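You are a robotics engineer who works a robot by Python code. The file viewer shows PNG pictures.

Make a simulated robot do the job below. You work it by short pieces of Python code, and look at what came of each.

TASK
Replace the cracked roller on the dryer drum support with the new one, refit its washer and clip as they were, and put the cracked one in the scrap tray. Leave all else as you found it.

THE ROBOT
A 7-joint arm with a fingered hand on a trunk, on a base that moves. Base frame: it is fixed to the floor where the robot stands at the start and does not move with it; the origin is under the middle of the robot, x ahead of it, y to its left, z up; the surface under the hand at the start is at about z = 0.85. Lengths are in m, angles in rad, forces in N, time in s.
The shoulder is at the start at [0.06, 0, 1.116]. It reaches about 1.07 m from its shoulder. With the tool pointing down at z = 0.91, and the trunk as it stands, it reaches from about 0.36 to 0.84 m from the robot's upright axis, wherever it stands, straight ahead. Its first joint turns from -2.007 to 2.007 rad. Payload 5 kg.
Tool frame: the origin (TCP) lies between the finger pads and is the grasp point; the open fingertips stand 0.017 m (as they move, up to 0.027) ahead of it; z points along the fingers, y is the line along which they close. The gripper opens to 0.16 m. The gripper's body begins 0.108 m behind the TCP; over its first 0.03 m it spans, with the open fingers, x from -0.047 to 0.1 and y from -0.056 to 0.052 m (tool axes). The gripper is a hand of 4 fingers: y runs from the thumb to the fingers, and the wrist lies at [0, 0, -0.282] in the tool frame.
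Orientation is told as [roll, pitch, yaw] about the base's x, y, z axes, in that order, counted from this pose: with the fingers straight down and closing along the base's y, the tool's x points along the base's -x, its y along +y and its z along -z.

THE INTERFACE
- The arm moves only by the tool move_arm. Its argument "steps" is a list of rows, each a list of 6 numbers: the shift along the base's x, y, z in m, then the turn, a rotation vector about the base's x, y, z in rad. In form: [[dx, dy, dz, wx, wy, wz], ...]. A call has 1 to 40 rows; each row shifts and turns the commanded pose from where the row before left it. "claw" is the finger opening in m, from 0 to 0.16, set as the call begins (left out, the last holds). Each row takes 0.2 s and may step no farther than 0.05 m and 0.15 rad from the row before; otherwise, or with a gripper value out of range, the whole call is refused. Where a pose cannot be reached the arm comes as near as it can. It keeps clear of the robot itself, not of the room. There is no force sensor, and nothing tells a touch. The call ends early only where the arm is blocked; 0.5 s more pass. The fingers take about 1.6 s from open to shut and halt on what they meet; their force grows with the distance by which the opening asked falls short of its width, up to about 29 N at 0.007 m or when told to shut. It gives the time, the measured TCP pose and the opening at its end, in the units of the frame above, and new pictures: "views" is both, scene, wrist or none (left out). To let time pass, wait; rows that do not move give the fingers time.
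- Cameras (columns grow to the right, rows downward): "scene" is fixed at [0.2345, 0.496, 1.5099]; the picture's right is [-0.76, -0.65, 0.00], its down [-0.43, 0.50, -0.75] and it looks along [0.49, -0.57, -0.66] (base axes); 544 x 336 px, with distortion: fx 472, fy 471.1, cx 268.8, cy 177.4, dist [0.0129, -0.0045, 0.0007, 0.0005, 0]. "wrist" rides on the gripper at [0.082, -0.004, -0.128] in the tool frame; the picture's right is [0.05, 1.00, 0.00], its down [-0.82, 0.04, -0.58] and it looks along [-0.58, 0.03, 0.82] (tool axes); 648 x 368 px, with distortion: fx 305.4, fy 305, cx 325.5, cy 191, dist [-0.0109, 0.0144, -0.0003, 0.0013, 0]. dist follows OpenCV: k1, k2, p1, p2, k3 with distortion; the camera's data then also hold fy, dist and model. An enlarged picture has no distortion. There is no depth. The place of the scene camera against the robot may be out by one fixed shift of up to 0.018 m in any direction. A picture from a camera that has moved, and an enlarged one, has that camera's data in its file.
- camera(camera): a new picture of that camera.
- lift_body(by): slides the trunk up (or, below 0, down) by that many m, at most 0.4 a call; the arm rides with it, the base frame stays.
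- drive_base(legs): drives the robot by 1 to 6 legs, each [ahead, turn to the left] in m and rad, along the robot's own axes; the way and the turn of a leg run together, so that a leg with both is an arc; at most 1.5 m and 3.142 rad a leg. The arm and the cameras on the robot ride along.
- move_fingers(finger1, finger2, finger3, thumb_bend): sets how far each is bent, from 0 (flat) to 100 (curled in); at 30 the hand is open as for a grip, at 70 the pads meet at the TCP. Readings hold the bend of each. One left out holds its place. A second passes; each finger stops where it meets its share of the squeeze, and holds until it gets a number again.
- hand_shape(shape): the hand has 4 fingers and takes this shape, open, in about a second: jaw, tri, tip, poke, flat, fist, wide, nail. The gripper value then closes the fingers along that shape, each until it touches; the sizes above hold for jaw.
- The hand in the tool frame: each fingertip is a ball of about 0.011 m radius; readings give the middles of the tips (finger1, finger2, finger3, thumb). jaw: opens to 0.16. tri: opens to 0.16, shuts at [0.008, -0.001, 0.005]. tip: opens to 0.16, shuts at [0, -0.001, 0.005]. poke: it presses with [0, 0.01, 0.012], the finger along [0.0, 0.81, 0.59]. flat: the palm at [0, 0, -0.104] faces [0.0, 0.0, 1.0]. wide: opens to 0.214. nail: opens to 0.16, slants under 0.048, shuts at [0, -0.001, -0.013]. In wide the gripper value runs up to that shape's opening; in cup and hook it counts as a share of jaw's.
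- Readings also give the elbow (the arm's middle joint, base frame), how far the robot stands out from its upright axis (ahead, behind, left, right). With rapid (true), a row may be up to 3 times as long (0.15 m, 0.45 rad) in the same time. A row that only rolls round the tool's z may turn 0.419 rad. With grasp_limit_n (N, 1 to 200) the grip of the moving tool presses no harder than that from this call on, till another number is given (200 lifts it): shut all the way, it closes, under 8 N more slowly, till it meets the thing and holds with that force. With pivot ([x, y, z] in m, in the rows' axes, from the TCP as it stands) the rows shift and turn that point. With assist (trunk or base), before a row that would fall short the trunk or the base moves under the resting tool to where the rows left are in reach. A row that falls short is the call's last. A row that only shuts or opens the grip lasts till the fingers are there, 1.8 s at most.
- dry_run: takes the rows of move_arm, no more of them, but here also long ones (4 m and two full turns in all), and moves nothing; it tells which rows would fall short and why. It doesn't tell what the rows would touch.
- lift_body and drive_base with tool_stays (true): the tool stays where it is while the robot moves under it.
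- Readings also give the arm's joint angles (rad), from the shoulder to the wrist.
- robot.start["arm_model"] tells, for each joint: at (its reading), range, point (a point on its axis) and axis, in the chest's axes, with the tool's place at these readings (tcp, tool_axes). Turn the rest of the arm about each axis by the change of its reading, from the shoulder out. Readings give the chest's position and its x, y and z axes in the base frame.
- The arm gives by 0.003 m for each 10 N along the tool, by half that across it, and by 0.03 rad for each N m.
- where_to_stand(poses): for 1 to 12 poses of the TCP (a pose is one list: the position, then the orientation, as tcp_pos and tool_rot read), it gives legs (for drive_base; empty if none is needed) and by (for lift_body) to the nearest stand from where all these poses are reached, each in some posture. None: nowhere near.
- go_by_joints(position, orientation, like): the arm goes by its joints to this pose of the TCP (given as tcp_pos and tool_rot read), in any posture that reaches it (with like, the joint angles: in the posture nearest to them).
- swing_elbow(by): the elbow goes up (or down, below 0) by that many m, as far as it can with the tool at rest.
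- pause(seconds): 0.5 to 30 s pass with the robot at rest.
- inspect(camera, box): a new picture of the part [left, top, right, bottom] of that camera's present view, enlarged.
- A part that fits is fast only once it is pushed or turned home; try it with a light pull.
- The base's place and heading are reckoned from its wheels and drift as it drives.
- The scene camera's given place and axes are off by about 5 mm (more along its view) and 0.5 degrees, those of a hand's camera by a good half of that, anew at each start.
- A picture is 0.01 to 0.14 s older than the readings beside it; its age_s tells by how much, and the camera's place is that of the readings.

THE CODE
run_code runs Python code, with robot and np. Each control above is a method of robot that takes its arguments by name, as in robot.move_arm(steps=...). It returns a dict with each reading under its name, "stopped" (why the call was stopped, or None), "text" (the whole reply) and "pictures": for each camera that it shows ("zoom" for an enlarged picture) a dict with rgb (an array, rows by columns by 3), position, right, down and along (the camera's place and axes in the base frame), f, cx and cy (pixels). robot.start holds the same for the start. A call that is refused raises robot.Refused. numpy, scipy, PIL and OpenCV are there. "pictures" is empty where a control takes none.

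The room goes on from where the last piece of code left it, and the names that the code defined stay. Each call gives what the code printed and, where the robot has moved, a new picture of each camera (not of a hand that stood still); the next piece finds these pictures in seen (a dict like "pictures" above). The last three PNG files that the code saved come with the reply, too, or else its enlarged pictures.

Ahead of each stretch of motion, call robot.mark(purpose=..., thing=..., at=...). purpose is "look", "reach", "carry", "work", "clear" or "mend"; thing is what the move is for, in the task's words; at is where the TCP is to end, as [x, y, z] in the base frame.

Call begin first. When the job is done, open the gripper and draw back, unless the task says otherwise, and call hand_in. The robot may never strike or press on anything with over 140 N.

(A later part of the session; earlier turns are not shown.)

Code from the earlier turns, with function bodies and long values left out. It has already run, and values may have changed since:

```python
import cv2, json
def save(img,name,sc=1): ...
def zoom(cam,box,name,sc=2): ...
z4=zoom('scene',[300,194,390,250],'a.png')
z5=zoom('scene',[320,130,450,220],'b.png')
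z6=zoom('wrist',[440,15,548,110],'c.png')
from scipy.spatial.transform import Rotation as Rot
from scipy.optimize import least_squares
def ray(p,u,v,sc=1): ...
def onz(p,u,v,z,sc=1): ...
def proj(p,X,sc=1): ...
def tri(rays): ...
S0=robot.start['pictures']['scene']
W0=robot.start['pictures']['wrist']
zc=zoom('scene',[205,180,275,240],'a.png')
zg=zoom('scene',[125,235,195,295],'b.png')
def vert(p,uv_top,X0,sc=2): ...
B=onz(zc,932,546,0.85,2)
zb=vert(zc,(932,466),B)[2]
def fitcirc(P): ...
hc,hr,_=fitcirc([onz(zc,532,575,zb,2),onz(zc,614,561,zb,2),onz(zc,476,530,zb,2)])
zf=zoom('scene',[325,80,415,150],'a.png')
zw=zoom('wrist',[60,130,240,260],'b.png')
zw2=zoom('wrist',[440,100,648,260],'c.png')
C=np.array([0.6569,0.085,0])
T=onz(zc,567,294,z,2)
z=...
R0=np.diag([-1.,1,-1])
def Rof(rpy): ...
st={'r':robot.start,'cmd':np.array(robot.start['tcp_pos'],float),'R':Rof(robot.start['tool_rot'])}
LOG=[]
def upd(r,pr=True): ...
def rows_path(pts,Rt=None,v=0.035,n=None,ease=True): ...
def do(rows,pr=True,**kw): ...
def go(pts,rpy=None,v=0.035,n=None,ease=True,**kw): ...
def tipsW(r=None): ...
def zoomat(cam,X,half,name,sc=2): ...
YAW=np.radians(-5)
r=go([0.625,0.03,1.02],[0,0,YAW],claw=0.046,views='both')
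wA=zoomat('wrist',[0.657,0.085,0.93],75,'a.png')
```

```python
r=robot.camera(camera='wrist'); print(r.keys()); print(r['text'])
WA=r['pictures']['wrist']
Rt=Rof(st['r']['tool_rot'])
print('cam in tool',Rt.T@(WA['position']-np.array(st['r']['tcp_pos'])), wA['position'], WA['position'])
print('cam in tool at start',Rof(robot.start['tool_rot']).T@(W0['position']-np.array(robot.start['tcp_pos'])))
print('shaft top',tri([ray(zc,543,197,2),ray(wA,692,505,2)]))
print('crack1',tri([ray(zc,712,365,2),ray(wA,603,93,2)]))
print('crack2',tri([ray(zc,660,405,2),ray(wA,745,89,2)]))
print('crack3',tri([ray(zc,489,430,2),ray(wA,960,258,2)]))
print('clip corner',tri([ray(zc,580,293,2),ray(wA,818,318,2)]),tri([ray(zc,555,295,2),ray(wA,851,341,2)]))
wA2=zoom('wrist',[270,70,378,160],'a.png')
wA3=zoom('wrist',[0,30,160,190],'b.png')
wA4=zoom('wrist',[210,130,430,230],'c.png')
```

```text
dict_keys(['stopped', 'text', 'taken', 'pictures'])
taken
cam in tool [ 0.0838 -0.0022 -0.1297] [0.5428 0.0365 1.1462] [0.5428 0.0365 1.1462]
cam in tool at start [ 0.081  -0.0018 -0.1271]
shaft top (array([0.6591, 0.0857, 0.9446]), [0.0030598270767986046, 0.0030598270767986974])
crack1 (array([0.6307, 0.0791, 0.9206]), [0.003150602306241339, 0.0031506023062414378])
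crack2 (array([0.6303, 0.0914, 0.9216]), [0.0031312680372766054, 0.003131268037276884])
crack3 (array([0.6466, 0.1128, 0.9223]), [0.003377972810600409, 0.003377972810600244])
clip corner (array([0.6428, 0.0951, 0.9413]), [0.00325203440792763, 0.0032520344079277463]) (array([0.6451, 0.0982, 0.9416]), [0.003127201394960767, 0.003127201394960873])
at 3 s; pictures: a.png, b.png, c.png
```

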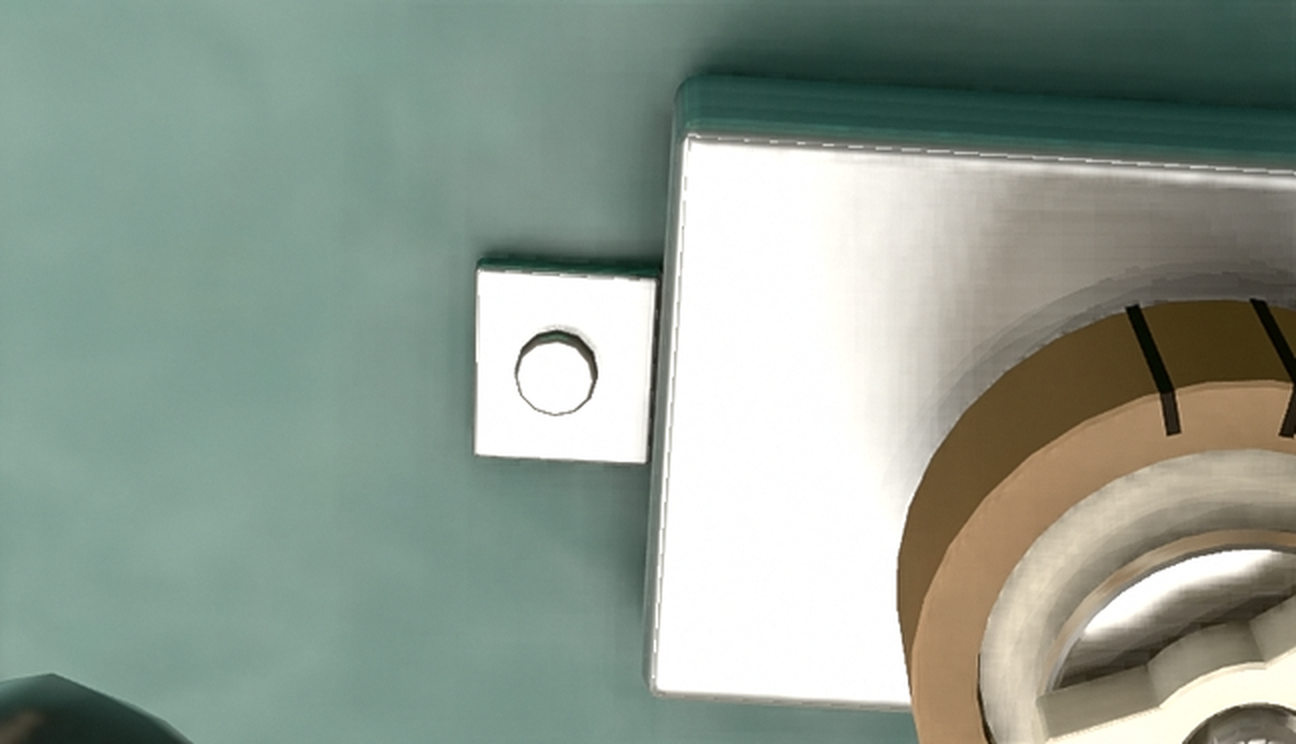

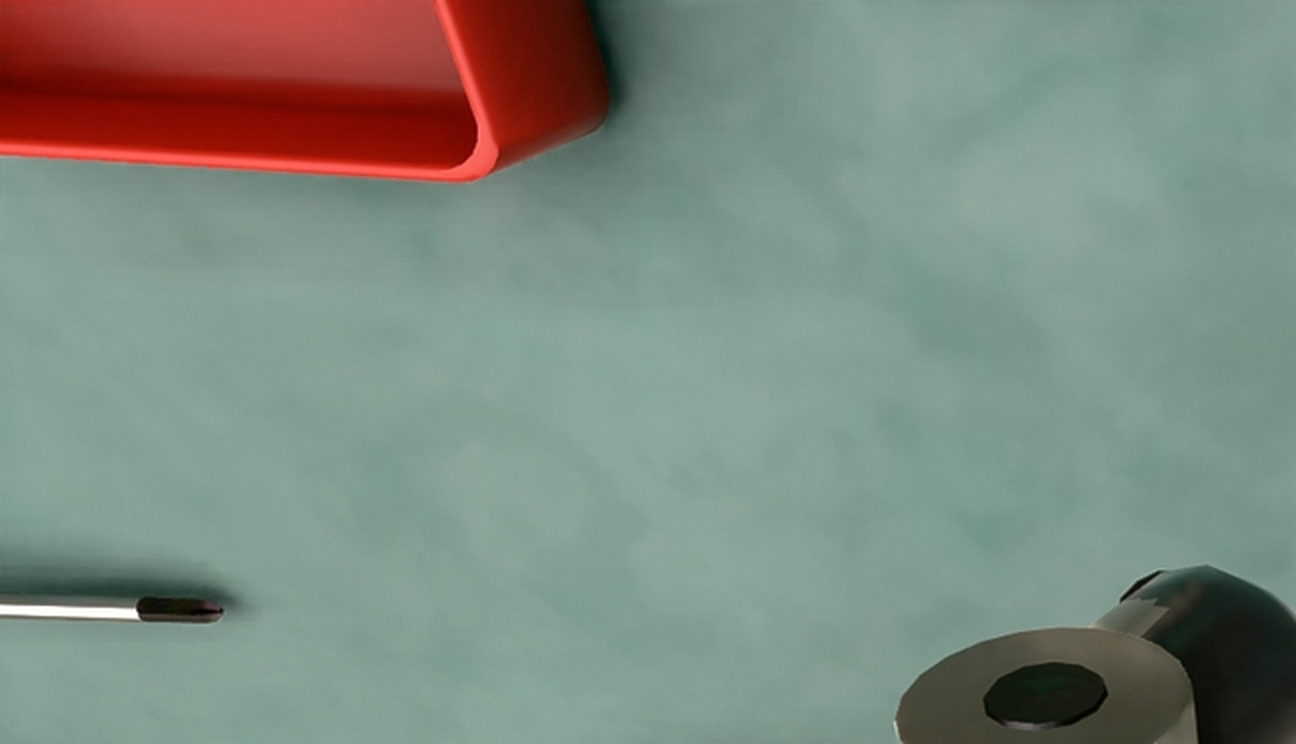

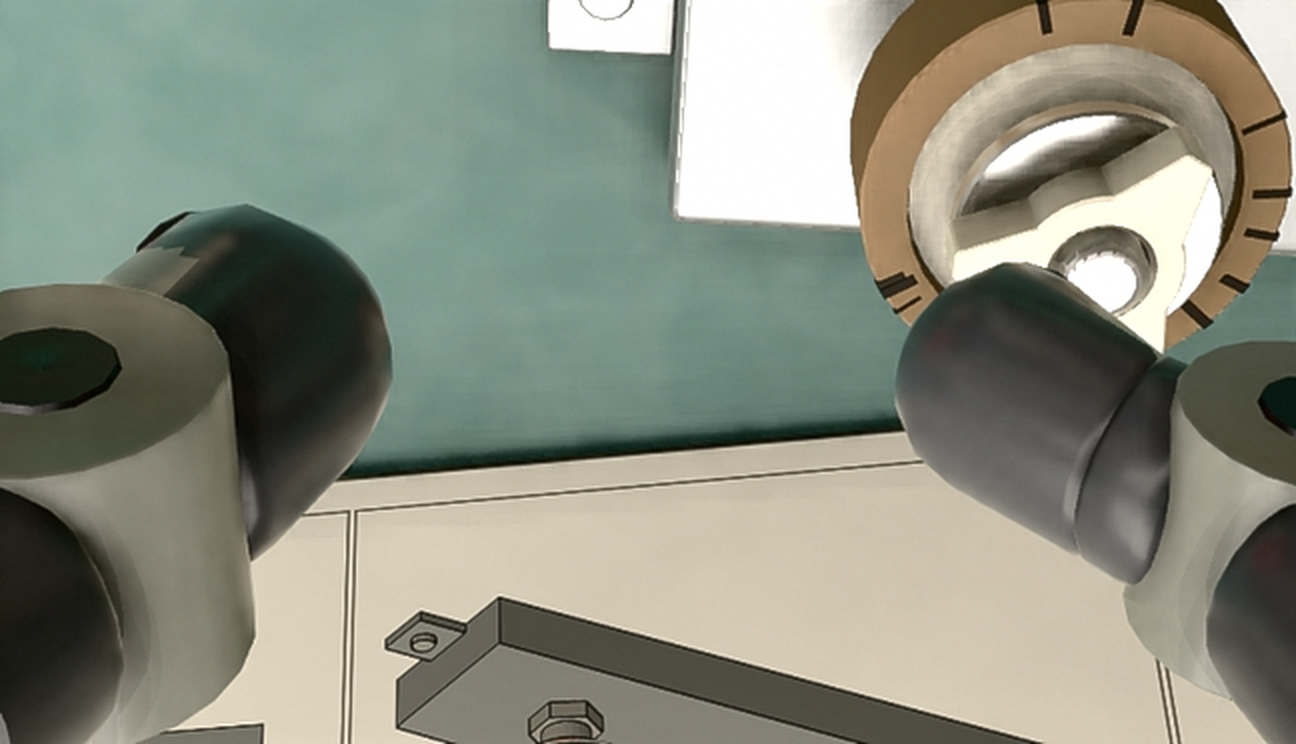

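```python
AM=robot.start['arm_model']
def fk(r):
    q=np.array(r['joint angles'])-np.array(AM['at'])
    p=np.array(AM['tcp']);R=np.array(AM['tool_axes']).T
    for i in reversed(range(7)):
        a=np.array(AM['axis'][i]);a/=np.linalg.norm(a);Q=Rot.from_rotvec(a*q[i]).as_matrix();c=np.array(AM['point'][i])
        p=c+Q@(p-c);R=Q@R
    A=np.array(r['chest axes']).T
    return np.array(r['chest position'])+A@p, Rot.from_matrix(A@R@R0.T).as_euler('xyz')
def camR(p): return np.array([p['right'],p['down'],p['along']]).T
print(fk(robot.start),robot.start['tcp_pos'])
print(fk(st['r']),st['r']['tcp_pos'])
Rc0=Rof(robot.start['tool_rot']).T@camR(W0); print(Rc0)
print(Rof(st['r']['tool_rot']).T@camR(WA))
for p in (W0,WA):
    Rt=camR(p)@Rc0.T; print(p['position']-Rt@np.array([0.082,-0.004,-0.128]),Rot.from_matrix(Rt@R0.T).as_euler('xyz'))
print(seen['wrist']['position'],seen['wrist']['along'],WA['along'])
print(robot.dry_run(steps=[[0,0,0,0,0,0]]))
```

```text
(array([ 0.5563, -0.201 ,  1.0391]), array([-0.001 , -0.0001, -0.0014])) [0.5568, -0.2007, 1.0388]
(array([0.6245, 0.0308, 1.0174]), array([-0.0031, -0.0008, -0.085 ])) [0.6266, 0.0314, 1.0166]
[[ 0.0513 -0.815  -0.5772]
 [ 0.9988  0.0425  0.0287]
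 [ 0.0012 -0.578   0.816 ]]
[[ 0.0507 -0.8156 -0.5764]
 [ 0.9988  0.0419  0.0286]
 [ 0.0008 -0.5771  0.8167]]
[ 0.5578 -0.1985  1.0379] [-0.     0.001  0.001]
[0.6248 0.0333 1.0182] [-0.0017  0.0002 -0.0846]
[0.5428 0.0365 1.1462] [ 0.5774 -0.0216 -0.8162] [ 0.5774 -0.0216 -0.8162]
{'stopped': None, 'text': 'every row is in reach\nfingertips at the last pose, as now bent (base frame): [[0.606, 0.156, 1.033], [0.628, 0.06, 1.014], [0.666, 0.151, 1.033], [0.622, -0.006, 1.015]]', 'every row is in reach': '', 'fingertips at the last pose, as now bent (base frame)': [[0.606, 0.156, 1.033], [0.628, 0.06, 1.014], [0.666, 0.151, 1.033], [0.622, -0.006, 1.015]], 'pictures': {}}
at 3 s; pictures: scene, wrist
```

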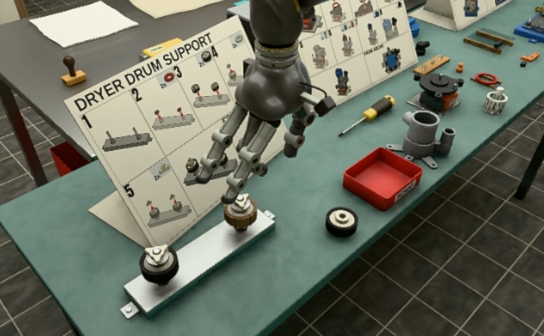

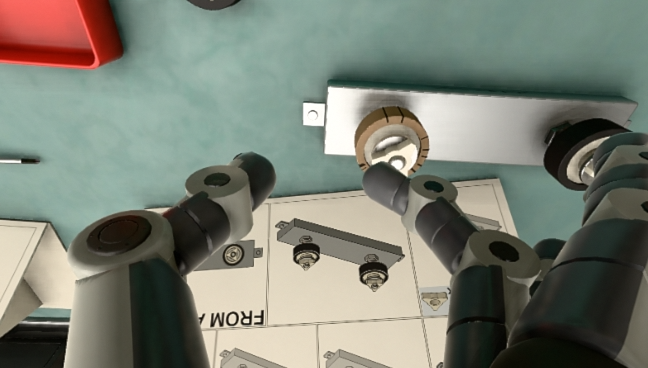

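```python
CAM0=np.array([0.082,-0.004,-0.128]); 
Rc0=Rot.from_matrix((Rof(robot.start['tool_rot']).T@camR(W0)+Rof(st['r']['tool_rot']).T@camR(WA))/2).as_matrix()
def withpose(p,pos,R):
    q=dict(p); q['position']=np.array(pos); q['right'],q['down'],q['along']=R[:,0],R[:,1],R[:,2]; return q
def big(p,sc=2):
    return np.ascontiguousarray(cv2.resize(np.asarray(p['rgb']).astype(np.uint8),None,fx=sc,fy=sc,interpolation=cv2.INTER_CUBIC))
def poly(img,uv,col=(255,255,0),closed=True):
    cv2.polylines(img,[np.round(uv*16).astype(np.int32)],closed,col,1,cv2.LINE_AA,4)
def ballsil(p,c,r=0.011):
    d=c-p['position'];L=np.linalg.norm(d);d/=L;a=np.cross(d,[0.3,0.5,0.8]);a/=np.linalg.norm(a);b=np.cross(d,a)
    t=np.linspace(0,2*np.pi,60);return c-d*r*r/L+r*np.sqrt(1-r*r/L/L)*(np.outer(np.cos(t),a)+np.outer(np.sin(t),b))
for p,tips,nm in ((zw,robot.start['fingertips'],'a.png'),(zw2,robot.start['fingertips'],'b.png'),(wA4,st['r']['fingertips'],'c.png')):
    q=withpose(p,CAM0,Rc0);img=big(p)
    for c in tips: poly(img,proj(q,ballsil(q,np.array(c)),2))
    save(img,nm)
```

```text
at 3 s; pictures: a.png, b.png, c.png
```

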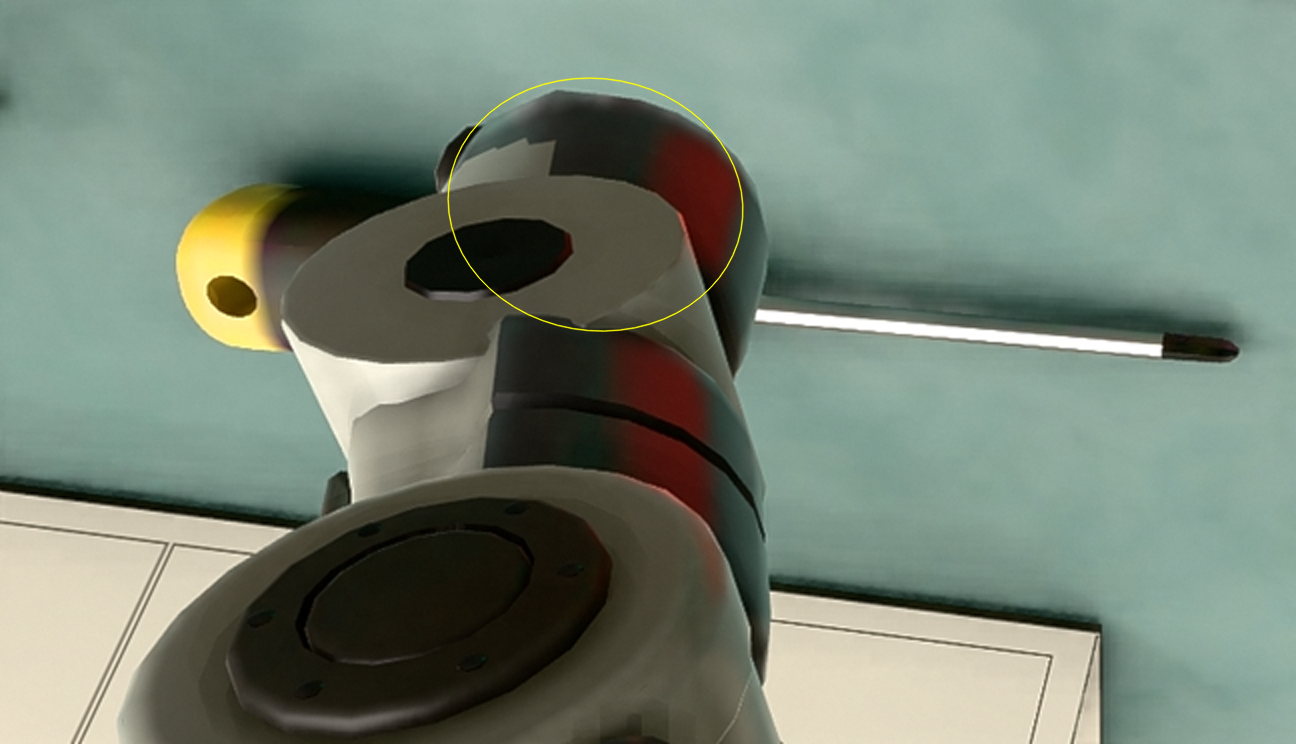

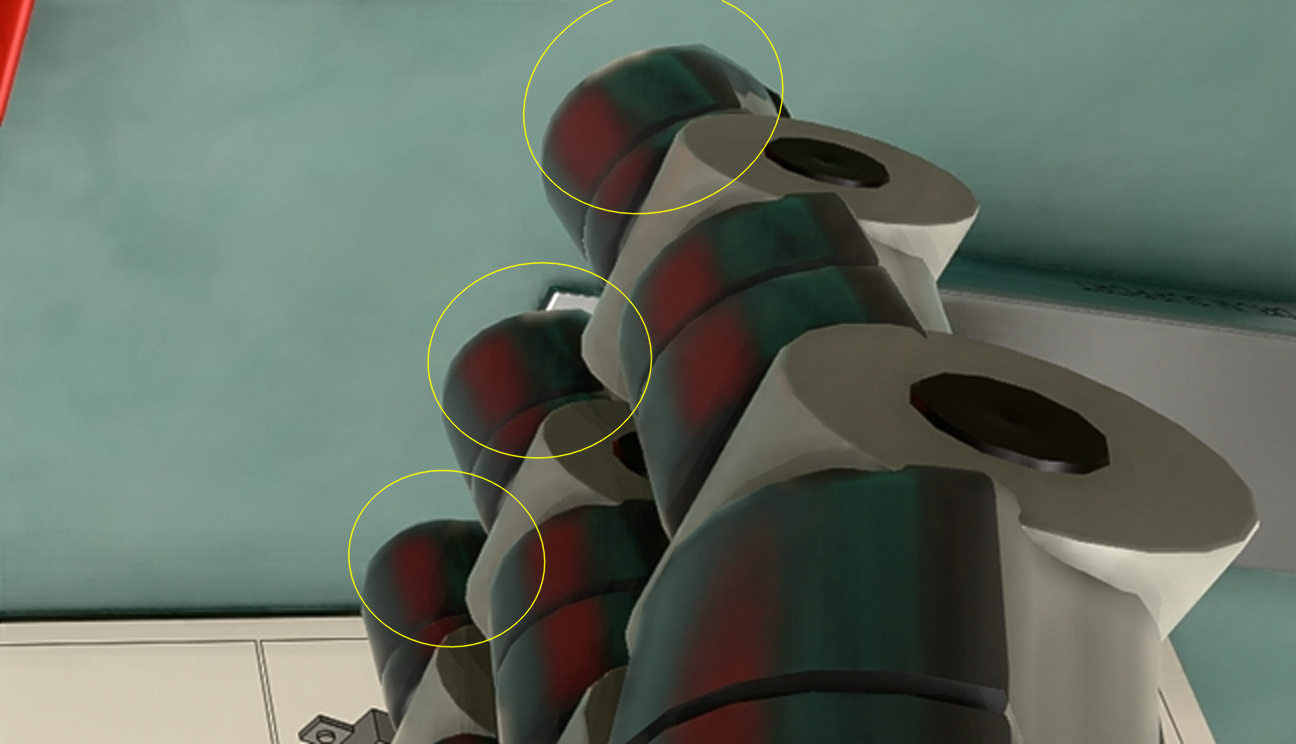

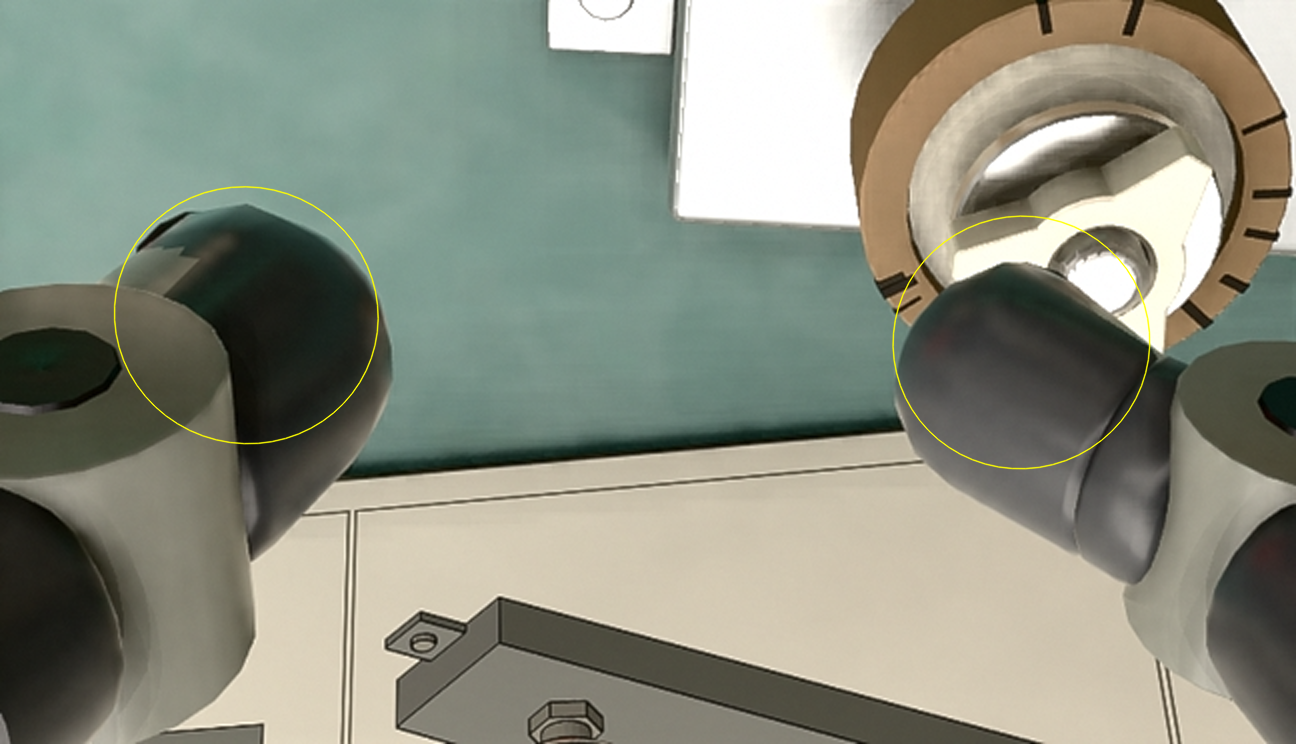

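```python
sA=zoom('scene',[222,120,312,176],'a.png')
sA2=zoom('scene',[190,130,280,215],'b.png')
wA5=zoom('wrist',[60,130,560,368],'c.png')
print(proj(sA,tipsW(),2))
```

```text
[[  84.7368  899.3926]
 [ 468.0884  561.3325]
 [-216.3714  664.324 ]
 [ 804.2226  345.7166]]
at 3 s; pictures: a.png, b.png, c.png
```

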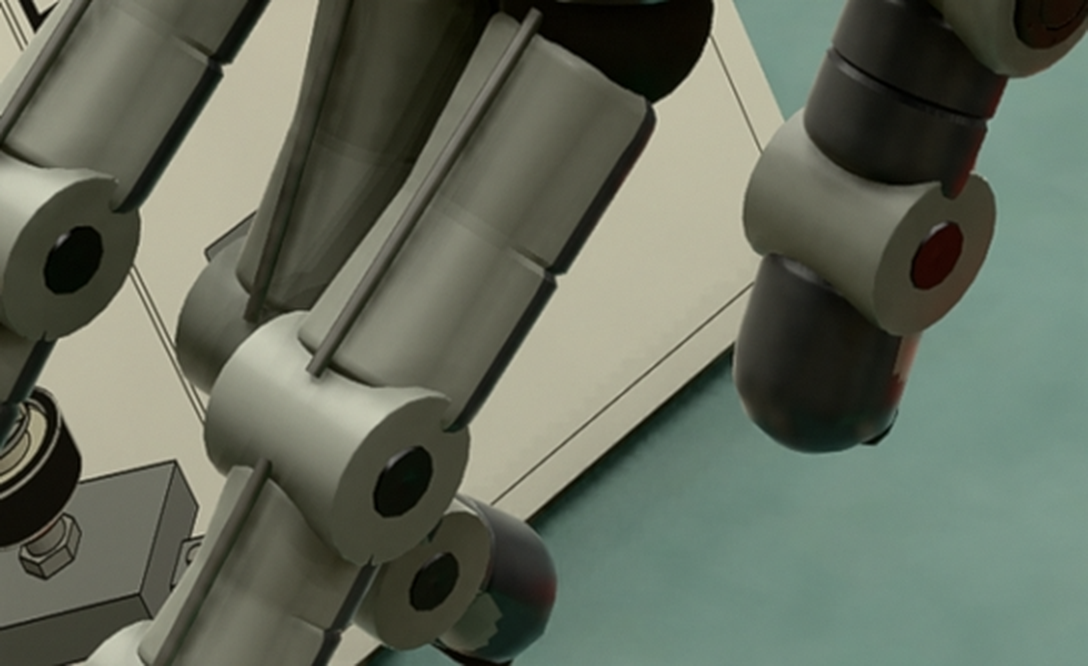

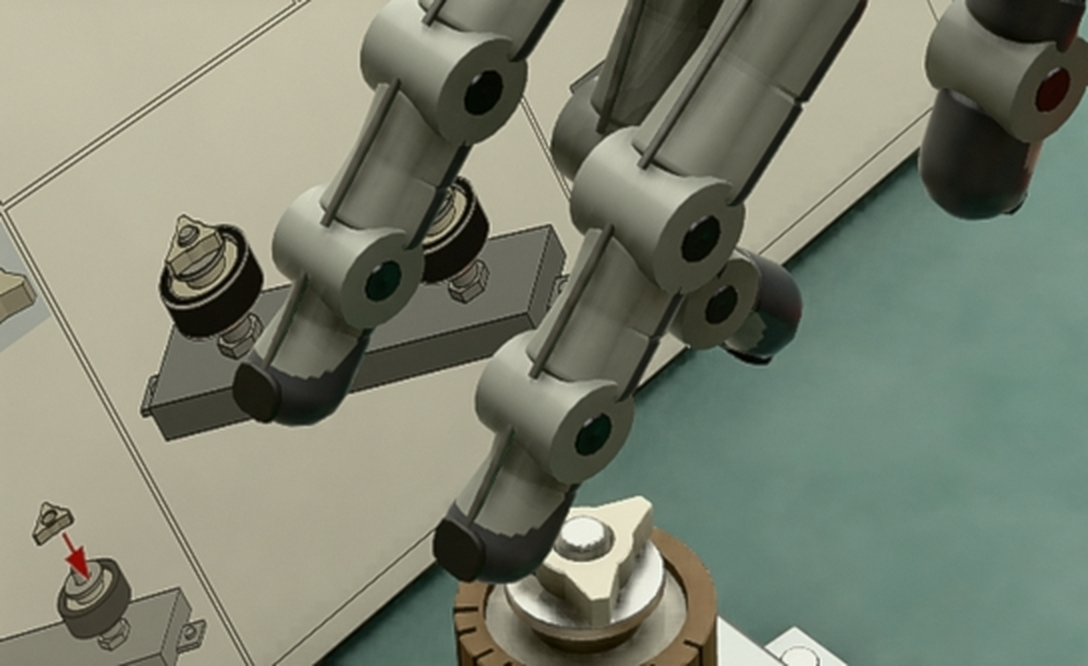

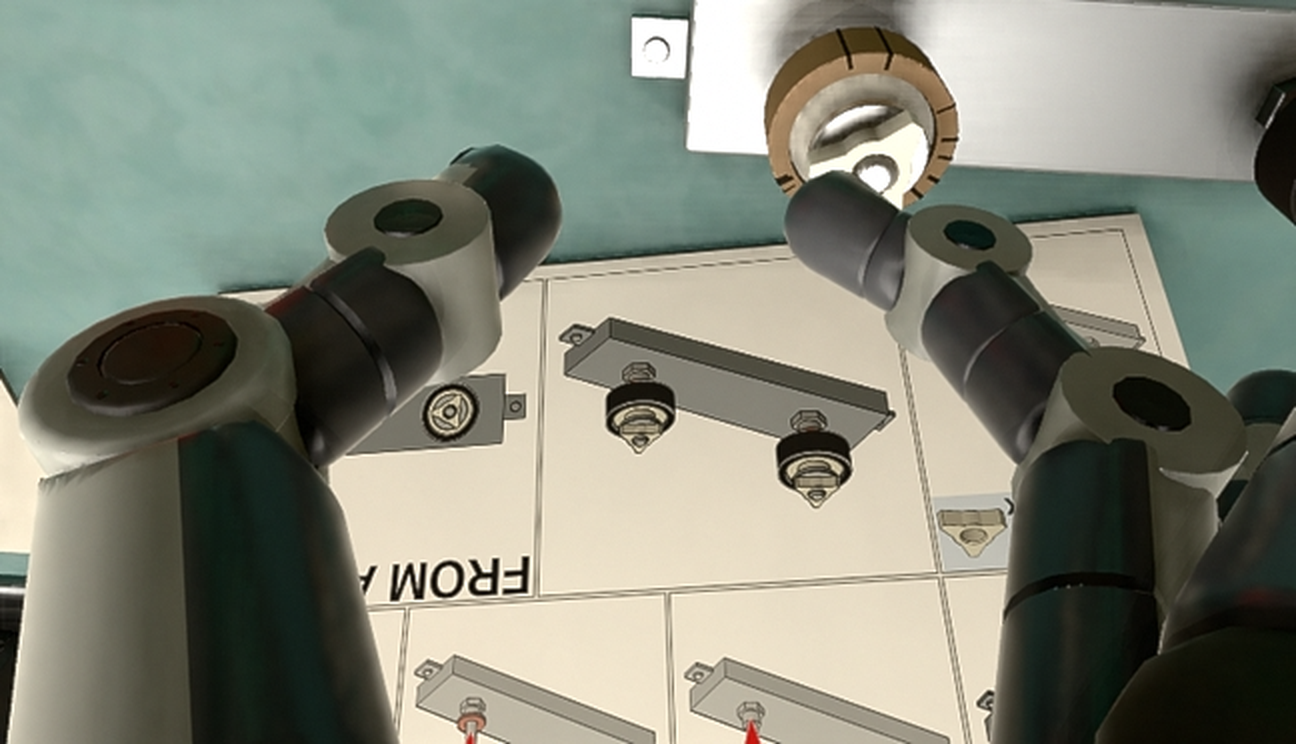

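```python
STOP={}
def addstop(name,r,p):
    f,e=fk(r); Rt=camR(p)@Rc0.T
    pc=p['position']-Rt@CAM0
    STOP[name]=dict(tcp=np.array(r['tcp_pos']),fk=f,cam=pc,R=Rot.from_matrix(np.array([Rof(r['tool_rot']),Rt])).mean().as_matrix(),tips=np.array(r['fingertips']))
addstop(0,robot.start,W0); addstop(1,st['r'],WA)
OBS=[]  # (point, cam/stop, pic, u, v, sc, sigma_px)
def ob(name,*L,sig=2.0):
    for s,p,u,v in L: OBS.append((name,s,p,u,v,2 if 'dist' not in p else 1,sig if 'dist' not in p else 0.7))
ob('shaft',('s',zc,543,197),(1,wA,692,505),sig=3)
ob('cr1',('s',zc,712,365),(1,wA,603,93))
ob('cr2',('s',zc,660,405),(1,wA,745,89))
ob('cr3',('s',zc,489,430),(1,wA,960,258))
ob('cl1',('s',zc,580,293),(1,wA,818,318))
ob('cl2',('s',zc,555,295),(1,wA,851,341))
ob('rivet',('s',zc,851,381),(1,wA2,556,378))
ob('tab1',('s',zc,936,401),(1,wA2,477,267),(0,zw2,556,291))
ob('tab2',('s',zc,842,333),(1,wA2,476,455))
ob('sd',('s',zf,241,539),(0,zw,1239,351),(1,wA3,224,610))
ob('newhole',('s',z4,514,257),(0,z6,680,408),sig=3)
ob('bh',('s',z5,581,122),(0,W0,199,102))
ob('th',('s',z5,720,206),(0,W0,198,47))
HAND={} # name: (stop, prior xyz in tool, sigma xyz)
def hob(name,stop,prior,sig,*L,px=2.0):
    HAND[name]=(stop,np.array(prior,float),np.array(sig,float)); ob(name,*L,sig=px)
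hob('tcap1',1,[0.0127,-0.05,-0.012],[0.0007,1,1],('s',sA,938,256),(1,wA5,408,217))
hob('fcap1',1,[0.011,0.05,-0.005],[0.001,1,1],('s',sA,434,580),(1,wA5,969,235))
hob('f1cap0',0,[0.041,0.09,-0.015],[0.001,1,1],('s',zf,661,437),(0,zw2,826,162))
hob('f1mcap0',0,[0.0423,0.09,-0.05],[0.0007,1,1],('s',zf,748,213),(0,zw2,1009,423))
hob('tball1',1,STOP[1]['tips'][3],[0.001]*3,('s',sA,817,368),(1,wA4,262,335),px=8)
hob('fball1',1,STOP[1]['tips'][1],[0.001]*3,('s',sA,474,590),(1,wA4,1018,385),px=10)
hob('tball0',0,STOP[0]['tips'][3],[0.001]*3,(0,zw,618,218),px=10)
hob('fball0',0,STOP[0]['tips'][1],[0.001]*3,(0,zw2,550,405),px=10)
CAL={}
def BA(verbose=True):
    names=sorted({o[0] for o in OBS}); stops=list(STOP)
    def unpack(x):
        d={'sp':S0['position']+x[:3],'sR':Rot.from_rotvec(x[3:6]).as_matrix()@camR(S0),'wp':CAM0+x[6:9],'wR':Rot.from_rotvec(x[9:12]).as_matrix()@Rc0,'cb':x[12:15]}
        i=15;d['T']={}
        for s in stops:
            d['T'][s]=(STOP[s]['tcp']+x[i:i+3],Rot.from_rotvec(x[i+3:i+6]).as_matrix()@STOP[s]['R']);i+=6
        d['P']={n:x[i+3*k:i+3*k+3] for k,n in enumerate(names)}
        return d
    def errs(d):
        E=[]
        for n,s,p,u,v,sc,sig in OBS:
            X=d['P'][n]
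            if n in HAND:
                if s=='s': t,R=d['T'][HAND[n][0]];X=t+R@X;q=withpose(p,d['sp'],d['sR'])
                else: q=withpose(p,d['wp'],d['wR'])
            elif s=='s': q=withpose(p,d['sp'],d['sR'])
            else: t,R=d['T'][s];q=withpose(p,t+R@d['wp'],R@d['wR'])
            E.append((proj(q,X,sc)[0]-[u,v])/sig)
        return E
    def res(x):
        d=unpack(x);R=[x[:3]/0.01,x[3:6]/0.007,x[6:9]/0.0025,x[9:12]/0.004,x[12:15]/0.003]
        for k,s in enumerate(stops):
            t=d['T'][s][0];R+=[(t-STOP[s]['tcp'])/0.001,(t+d['cb']-STOP[s]['cam'])/0.001,(t-STOP[s]['fk'])/0.0012,x[18+6*k:21+6*k]/0.001]
        for n in HAND: R.append((d['P'][n]-HAND[n][1])/HAND[n][2])
        return np.concatenate(R+errs(d))
    P0=[]
    for n in names:
        if n in HAND: P0.append(HAND[n][1])
        else: P0.append(tri([ray(p,u,v,sc) for m,s,p,u,v,sc,sig in OBS if m==n])[0])
    sol=least_squares(res,np.r_[np.zeros(15+6*len(stops)),np.ravel(P0)],loss='soft_l1',f_scale=2,x_scale=0.001)
    d=unpack(sol.x);CAL.update(d)
    if verbose:
        cov=np.linalg.inv(sol.jac.T@sol.jac);sd=np.sqrt(np.diag(cov))
        print('cost',sol.cost,'scene',sol.x[:6],'wrist',sol.x[6:12],sd[6:12],'cb',sol.x[12:15])
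        for s in stops: print('stop',s,d['T'][s][0])
        i=15+6*len(stops)
        for k,n in enumerate(names): print(n,d['P'][n],sd[i+3*k:i+3*k+3],[np.round(e,1).tolist() for o,e in zip(OBS,errs(d)) if o[0]==n])
    return d
d=BA()
```

```text
cost 11.693489466246273 scene [ 0.0026  0.0023  0.0021 -0.0078  0.0035  0.0009] wrist [ 0.0033 -0.0011  0.0008  0.0019 -0.0006 -0.0031] [0.0007 0.0008 0.0011 0.003  0.0033 0.0027] cb [0.0002 0.0021 0.0002]
stop 0 [ 0.557  -0.2007  1.0383]
stop 1 [0.6252 0.0311 1.0176]
bh [ 0.5852 -0.3312  0.8566] [0.0016 0.0018 0.0025] [[0.0, 0.0], [0.0, 0.0]]
cl1 [0.6417 0.0922 0.9427] [0.0011 0.0011 0.0015] [[-0.1, -0.1], [-0.0, -0.1]]
cl2 [0.6439 0.0952 0.9429] [0.0011 0.0011 0.0015] [[0.4, 0.3], [0.1, 0.3]]
cr1 [0.6292 0.0762 0.9231] [0.0011 0.0011 0.0015] [[-0.3, -0.2], [-0.1, -0.2]]
cr2 [0.6289 0.0884 0.9238] [0.0011 0.0011 0.0015] [[-0.2, -0.1], [-0.0, -0.1]]
cr3 [0.6455 0.1098 0.9237] [0.0011 0.0011 0.0016] [[-0.8, -0.7], [-0.1, -0.6]]
f1cap0 [ 0.041   0.0849 -0.0209] [0.0005 0.0009 0.0011] [[-0.3, -0.3], [-0.0, -0.2]]
f1mcap0 [ 0.042   0.0702 -0.0602] [0.0005 0.001  0.0011] [[0.0, -0.1], [0.0, -0.1]]
fball0 [-0.0004  0.0903  0.0064] [0.0009 0.0009 0.001 ] [[-0.7, -0.8]]
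fball1 [-0.0007  0.0293  0.005 ] [0.0008 0.0008 0.0009] [[0.4, -0.1], [0.5, -0.2]]
fcap1 [ 0.0101  0.0473 -0.0137] [0.0006 0.0008 0.0011] [[0.5, 0.4], [0.2, 0.5]]
newhole [ 0.5291 -0.0527  0.8847] [0.001  0.0011 0.0015] [[0.3, 0.2], [0.0, 0.2]]
rivet [0.652  0.0161 0.8576] [0.0012 0.0011 0.0018] [[-0.2, -0.1], [-0.1, -0.2]]
sd [ 0.696  -0.2845  0.856 ] [0.0015 0.0014 0.0019] [[-0.1, -0.2], [0.0, -0.2], [0.0, 0.0]]
shaft [0.658  0.0828 0.9457] [0.0011 0.0011 0.0016] [[0.5, 0.5], [0.1, 0.4]]
tab1 [0.6395 0.0074 0.8542] [0.0011 0.0011 0.0016] [[0.4, 0.2], [0.1, 0.1], [-0.1, 0.4]]
tab2 [0.663  0.0056 0.854 ] [0.0013 0.0011 0.0019] [[0.2, 0.1], [0.0, 0.1]]
tball0 [ 0.0007 -0.0921  0.004 ] [0.0009 0.0008 0.0009] [[0.0, 0.9]]
tball1 [ 0.0002 -0.0374  0.0042] [0.0008 0.0007 0.0009] [[0.1, 1.4], [-0.2, 1.1]]
tcap1 [ 0.0128 -0.0474 -0.0196] [0.0006 0.0009 0.0013] [[-0.2, -0.1], [-0.1, -0.2]]
th [ 0.5327 -0.3225  0.8566] [0.0014 0.0017 0.0024] [[0.2, 0.1], [0.1, 0.2]]
at 3 s; pictures: none, as the robot has not moved
```

```python
def cs(p): return withpose(p,CAL['sp'],CAL['sR'])
def cw(p,s):
    t,R=CAL['T'][s]; return withpose(p,t+R@CAL['wp'],R@CAL['wR'])
def ct(p): return withpose(p,CAL['wp'],CAL['wR'])
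def circ(c,r,n=90,R=np.eye(3)):
    t=np.linspace(0,2*np.pi,n);return np.array(c)+r*np.c_[np.cos(t),np.sin(t),0*t]@R.T
def fit3(obs,c0,r0,fixr=False,fixz=False):
    def un(x): return np.array([x[0],x[1],c0[2] if fixz else x[2]]), (r0 if fixr else x[3])
    def res(x):
        c,r=un(x);E=[]
        for q,pts in obs:
            for u,v in pts: E.append((np.linalg.norm(onz(q,u,v,c[2],2)[:2]-c[:2])-r)*1000)
        return np.array(E)
    s=least_squares(res,np.r_[c0,r0],x_scale=0.001);c,r=un(s.x);return c,r,np.round(s.fun,2)
qs,qw=cs(zc),cw(wA,1)
print('roller top',fit3([(qs,[(361,310),(370,345),(392,378),(421,402),(489,430),(560,436),(660,405),(712,365),(734,305),(700,228),(400,228)]),(qw,[(603,93),(745,89),(960,258),(969,372),(950,438),(851,567),(364,513),(338,400),(390,240),(480,150)])],[0.657,0.083,0.923],0.029))
print('washer top',fit3([(qs,[(433,262),(445,295),(480,322),(530,336),(600,326),(645,295),(661,256),(650,222)]),(qw,[(484,400),(520,335),(600,277),(700,257),(780,270),(867,410),(845,485),(800,537)])],[0.657,0.083,0.933],0.018))
zt=0.9428
P=np.array([onz(qs,u,v,zt,2) for u,v in [(427,195),(434,179),(625,148),(641,158),(580,293),(555,295)]]);c,r,_=fitcirc(P);print(c,r,np.degrees(np.arctan2(*(P[:,:2]-c).T[::-1])))
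print('clip bottom',tri([ray(qs,581,329,2),ray(qw,800,275,2)]))
print('roller bottom',tri([ray(qs,712,461,2),ray(qw,567,5,2)]))
def clipout(c,a0,R=np.eye(3)):
    P=[]
    for k in range(3):
        a=a0+k*2*np.pi/3
        P+= [(0.0189,a-0.095),(0.0189,a+0.095)]+[(0.011,a+t) for t in np.linspace(0.55,2*np.pi/3-0.55,7)]
    return np.array(c)+np.array([[r*np.cos(a),r*np.sin(a),0] for r,a in P])@R.T
for q,nm in ((qs,'a.png'),(qw,'b.png')):
    img=big(q)
    poly(img,proj(q,clipout([c[0],c[1],zt],np.radians(24.5)),2),(255,0,0))
    poly(img,proj(q,circ([c[0],c[1],zt],0.0065),2),(255,0,0))
    poly(img,proj(q,circ([c[0],c[1],0.934],0.018),2),(0,0,255))
    poly(img,proj(q,circ([c[0],c[1],0.9232],0.029),2))
    save(img,nm)
```

```text
roller top (array([0.6578, 0.0831, 0.9236]), np.float64(0.0295042116316105), array([ 0.16, -0.12, -0.21, -0.23, -0.05,  0.25, -0.14,  0.39,  0.08,
       -0.43,  0.07,  0.18, -0.16, -0.13, -0.03,  0.05,  0.29,  0.14,
       -0.11, -0.04,  0.05]))
washer top (array([0.6577, 0.083 , 0.9334]), np.float64(0.01768133483146417), array([ 0.32,  0.18, -0.11, -0.01,  0.02,  0.11,  0.25,  0.16, -0.2 ,
       -0.09, -0.16, -0.23,  0.2 , -0.04, -0.08, -0.32]))
[0.6582 0.0826] 0.019007078301143107 [ 30.4887  19.1792 -88.9658 -99.4371 150.089  138.5074]
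clip bottom (array([0.6415, 0.0924, 0.9351]), [6.0885147089200815e-05, 6.0885147089090864e-05])
roller bottom (array([0.6292, 0.0763, 0.9012]), [1.8676798779345163e-06, 1.8676798779442464e-06])
at 3 s; pictures: a.png, b.png
```

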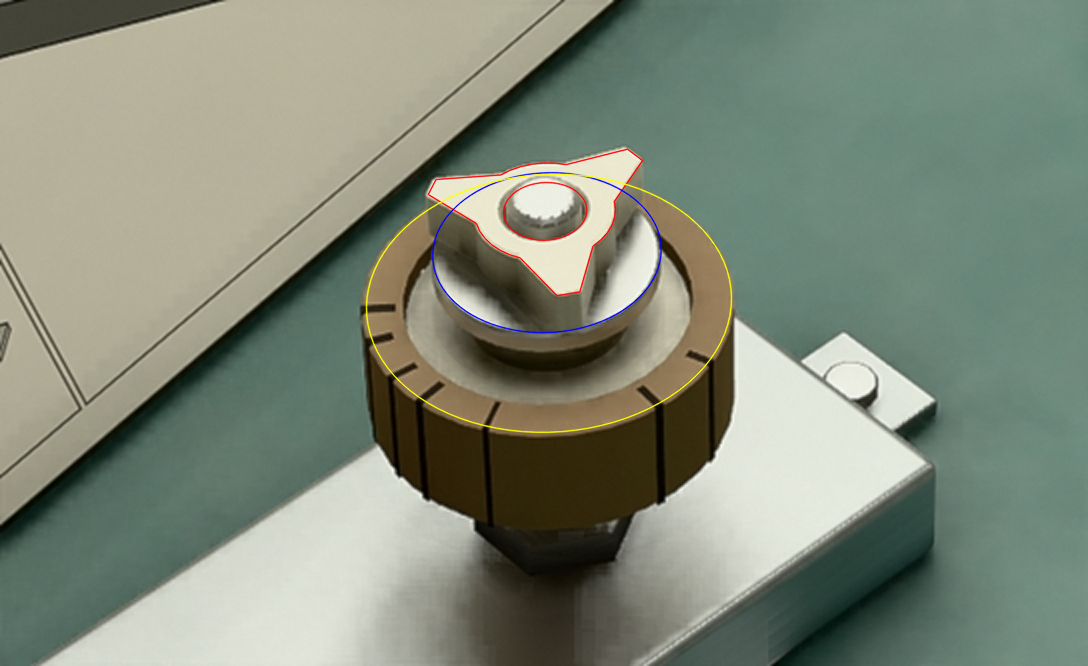

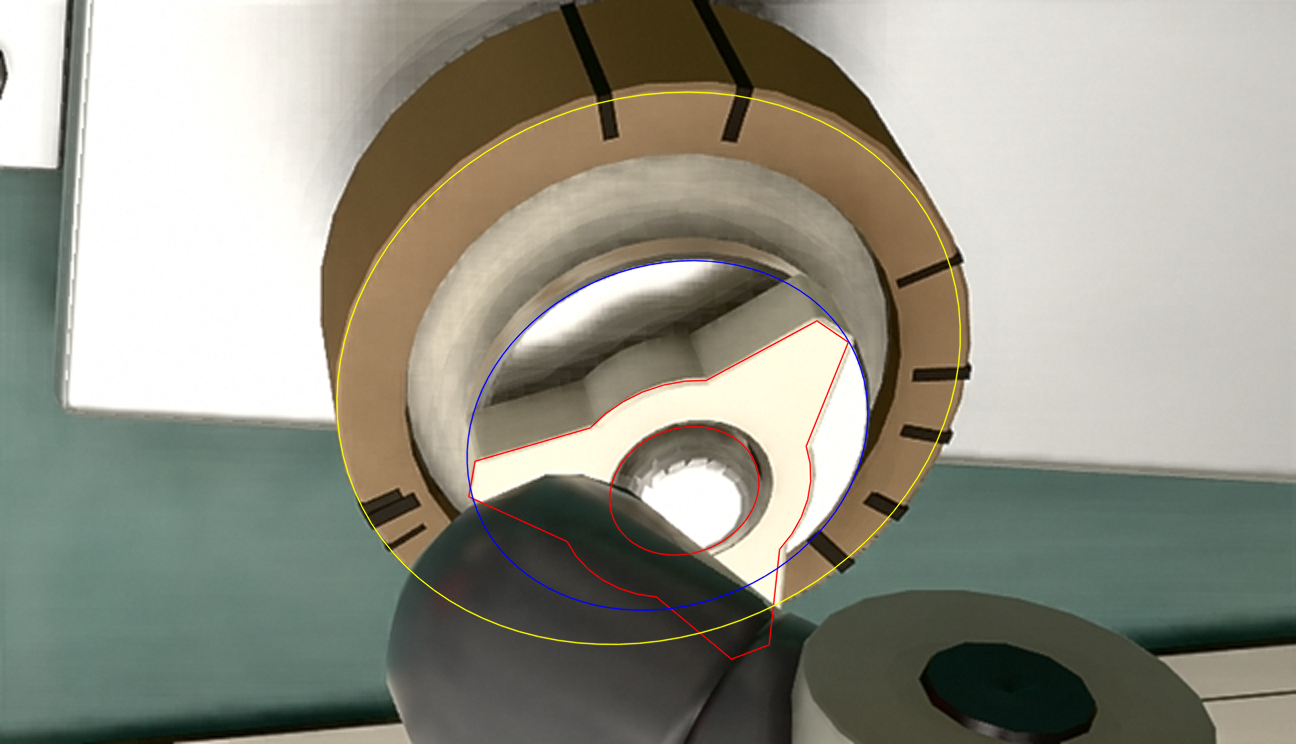

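```python
SH=np.array([0.658,0.0829,0])
ey=np.array([-np.sin(YAW),np.cos(YAW),0]); ex=np.array([np.cos(YAW),np.sin(YAW),0])
st['cmd']=CAL['T'][1][0].copy()
G=SH-0.0012*ey
r=go([G+[0,0,0.995],G+[0,0,0.953]],v=0.022,views='wrist')
addstop(2,r,r['pictures']['wrist']); print({k:v for k,v in STOP[2].items() if k in('tcp','fk','cam')})
wB=zoomat('wrist',SH+[0,0,0.94],90,'a.png')
sB=zoom('scene',[195,165,285,235],'b.png')
```

```text
t 5.2 tcp [0.6604, 0.0832, 0.954] rot [-0.002, -0.002, -0.084] w 0.0465 stop None cmd [0.6579 0.0817 0.953 ]
  tips [[0.0305, 0.1243, -0.0154], [0.0002, 0.033, 0.0058], [-0.0301, 0.1251, -0.015], [-0.0004, -0.0358, 0.0046]] bend [0.0, 59.0, 0.0, 58.0]
{'tcp': array([0.6604, 0.0832, 0.954 ]), 'fk': array([0.6601, 0.0816, 0.9545]), 'cam': array([0.6612, 0.083 , 0.9547])}
at 5 s; pictures: scene, wrist, a.png, b.png
```

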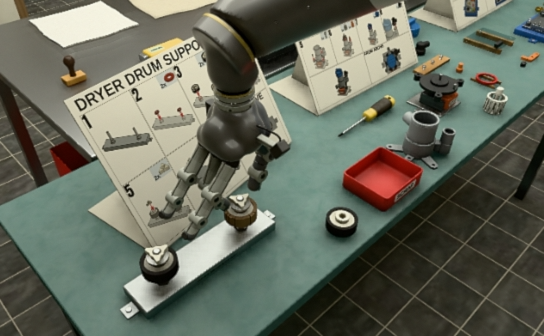

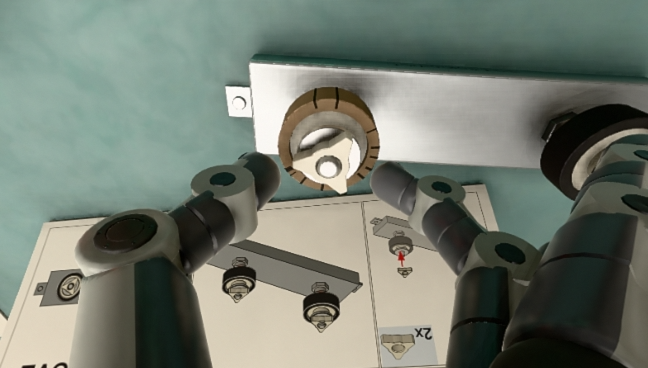

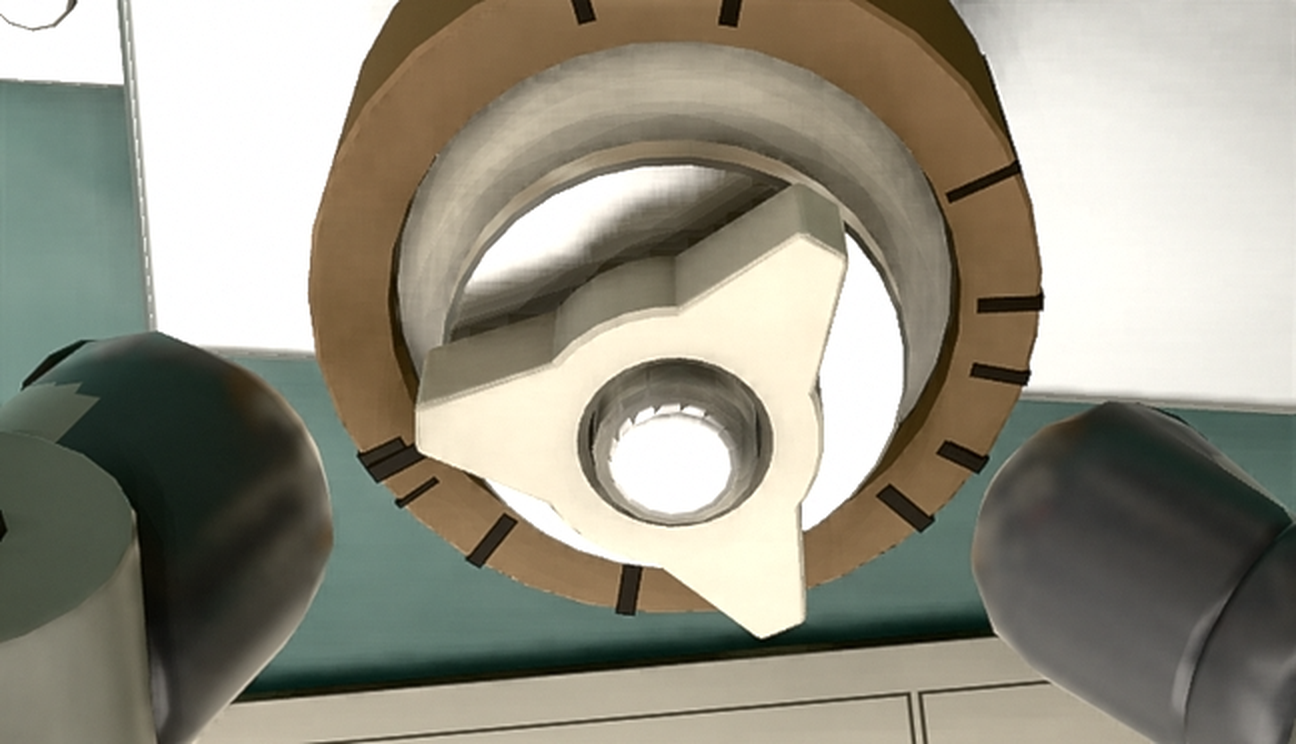

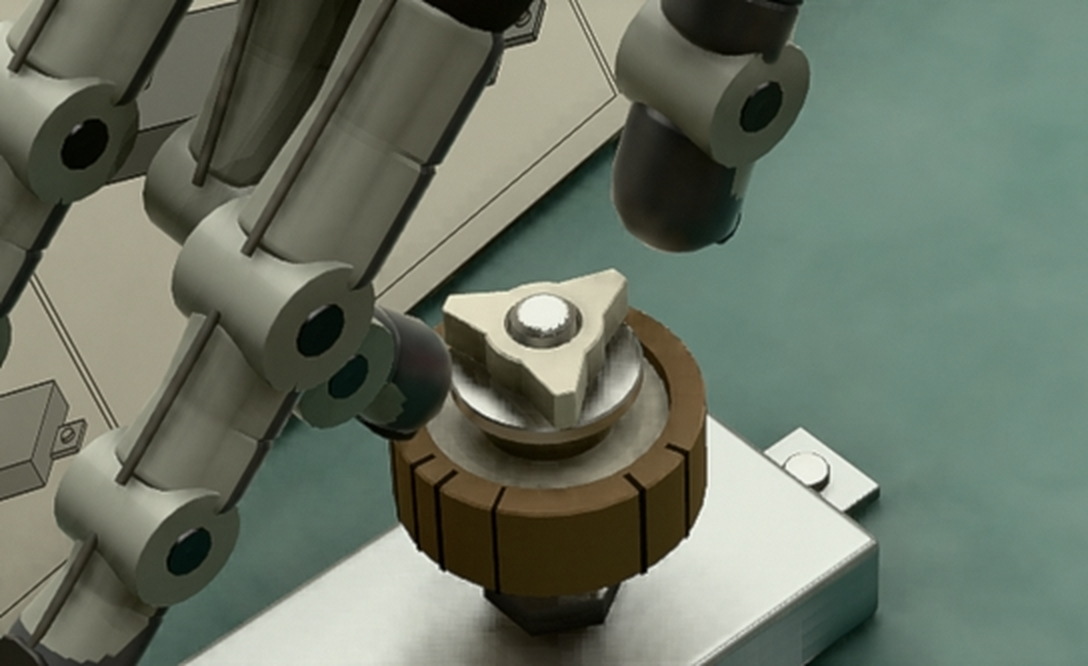

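```python
wB2=zoom('wrist',[170,70,470,240],'a.png')
ob('shaft',(2,wB,672,463),sig=4)
ob('cr3',(2,wB,1018,168),sig=3)
ob('cl1',(2,wB,803,233),sig=3); ob('cl2',(2,wB,843,261),sig=3)
ob('cl3',('s',zc,625,148),(2,wB,419,452),sig=3)
ob('cl4',('s',zc,641,158),(2,wB,418,405),(1,wA,475,460),sig=3)
ob('cl5',('s',zc,427,195),(2,wB,804,622),sig=3)
ob('cl6',('s',zc,434,179),(2,wB,763,638),sig=3)
```

```text
at 5 s; pictures: a.png
```

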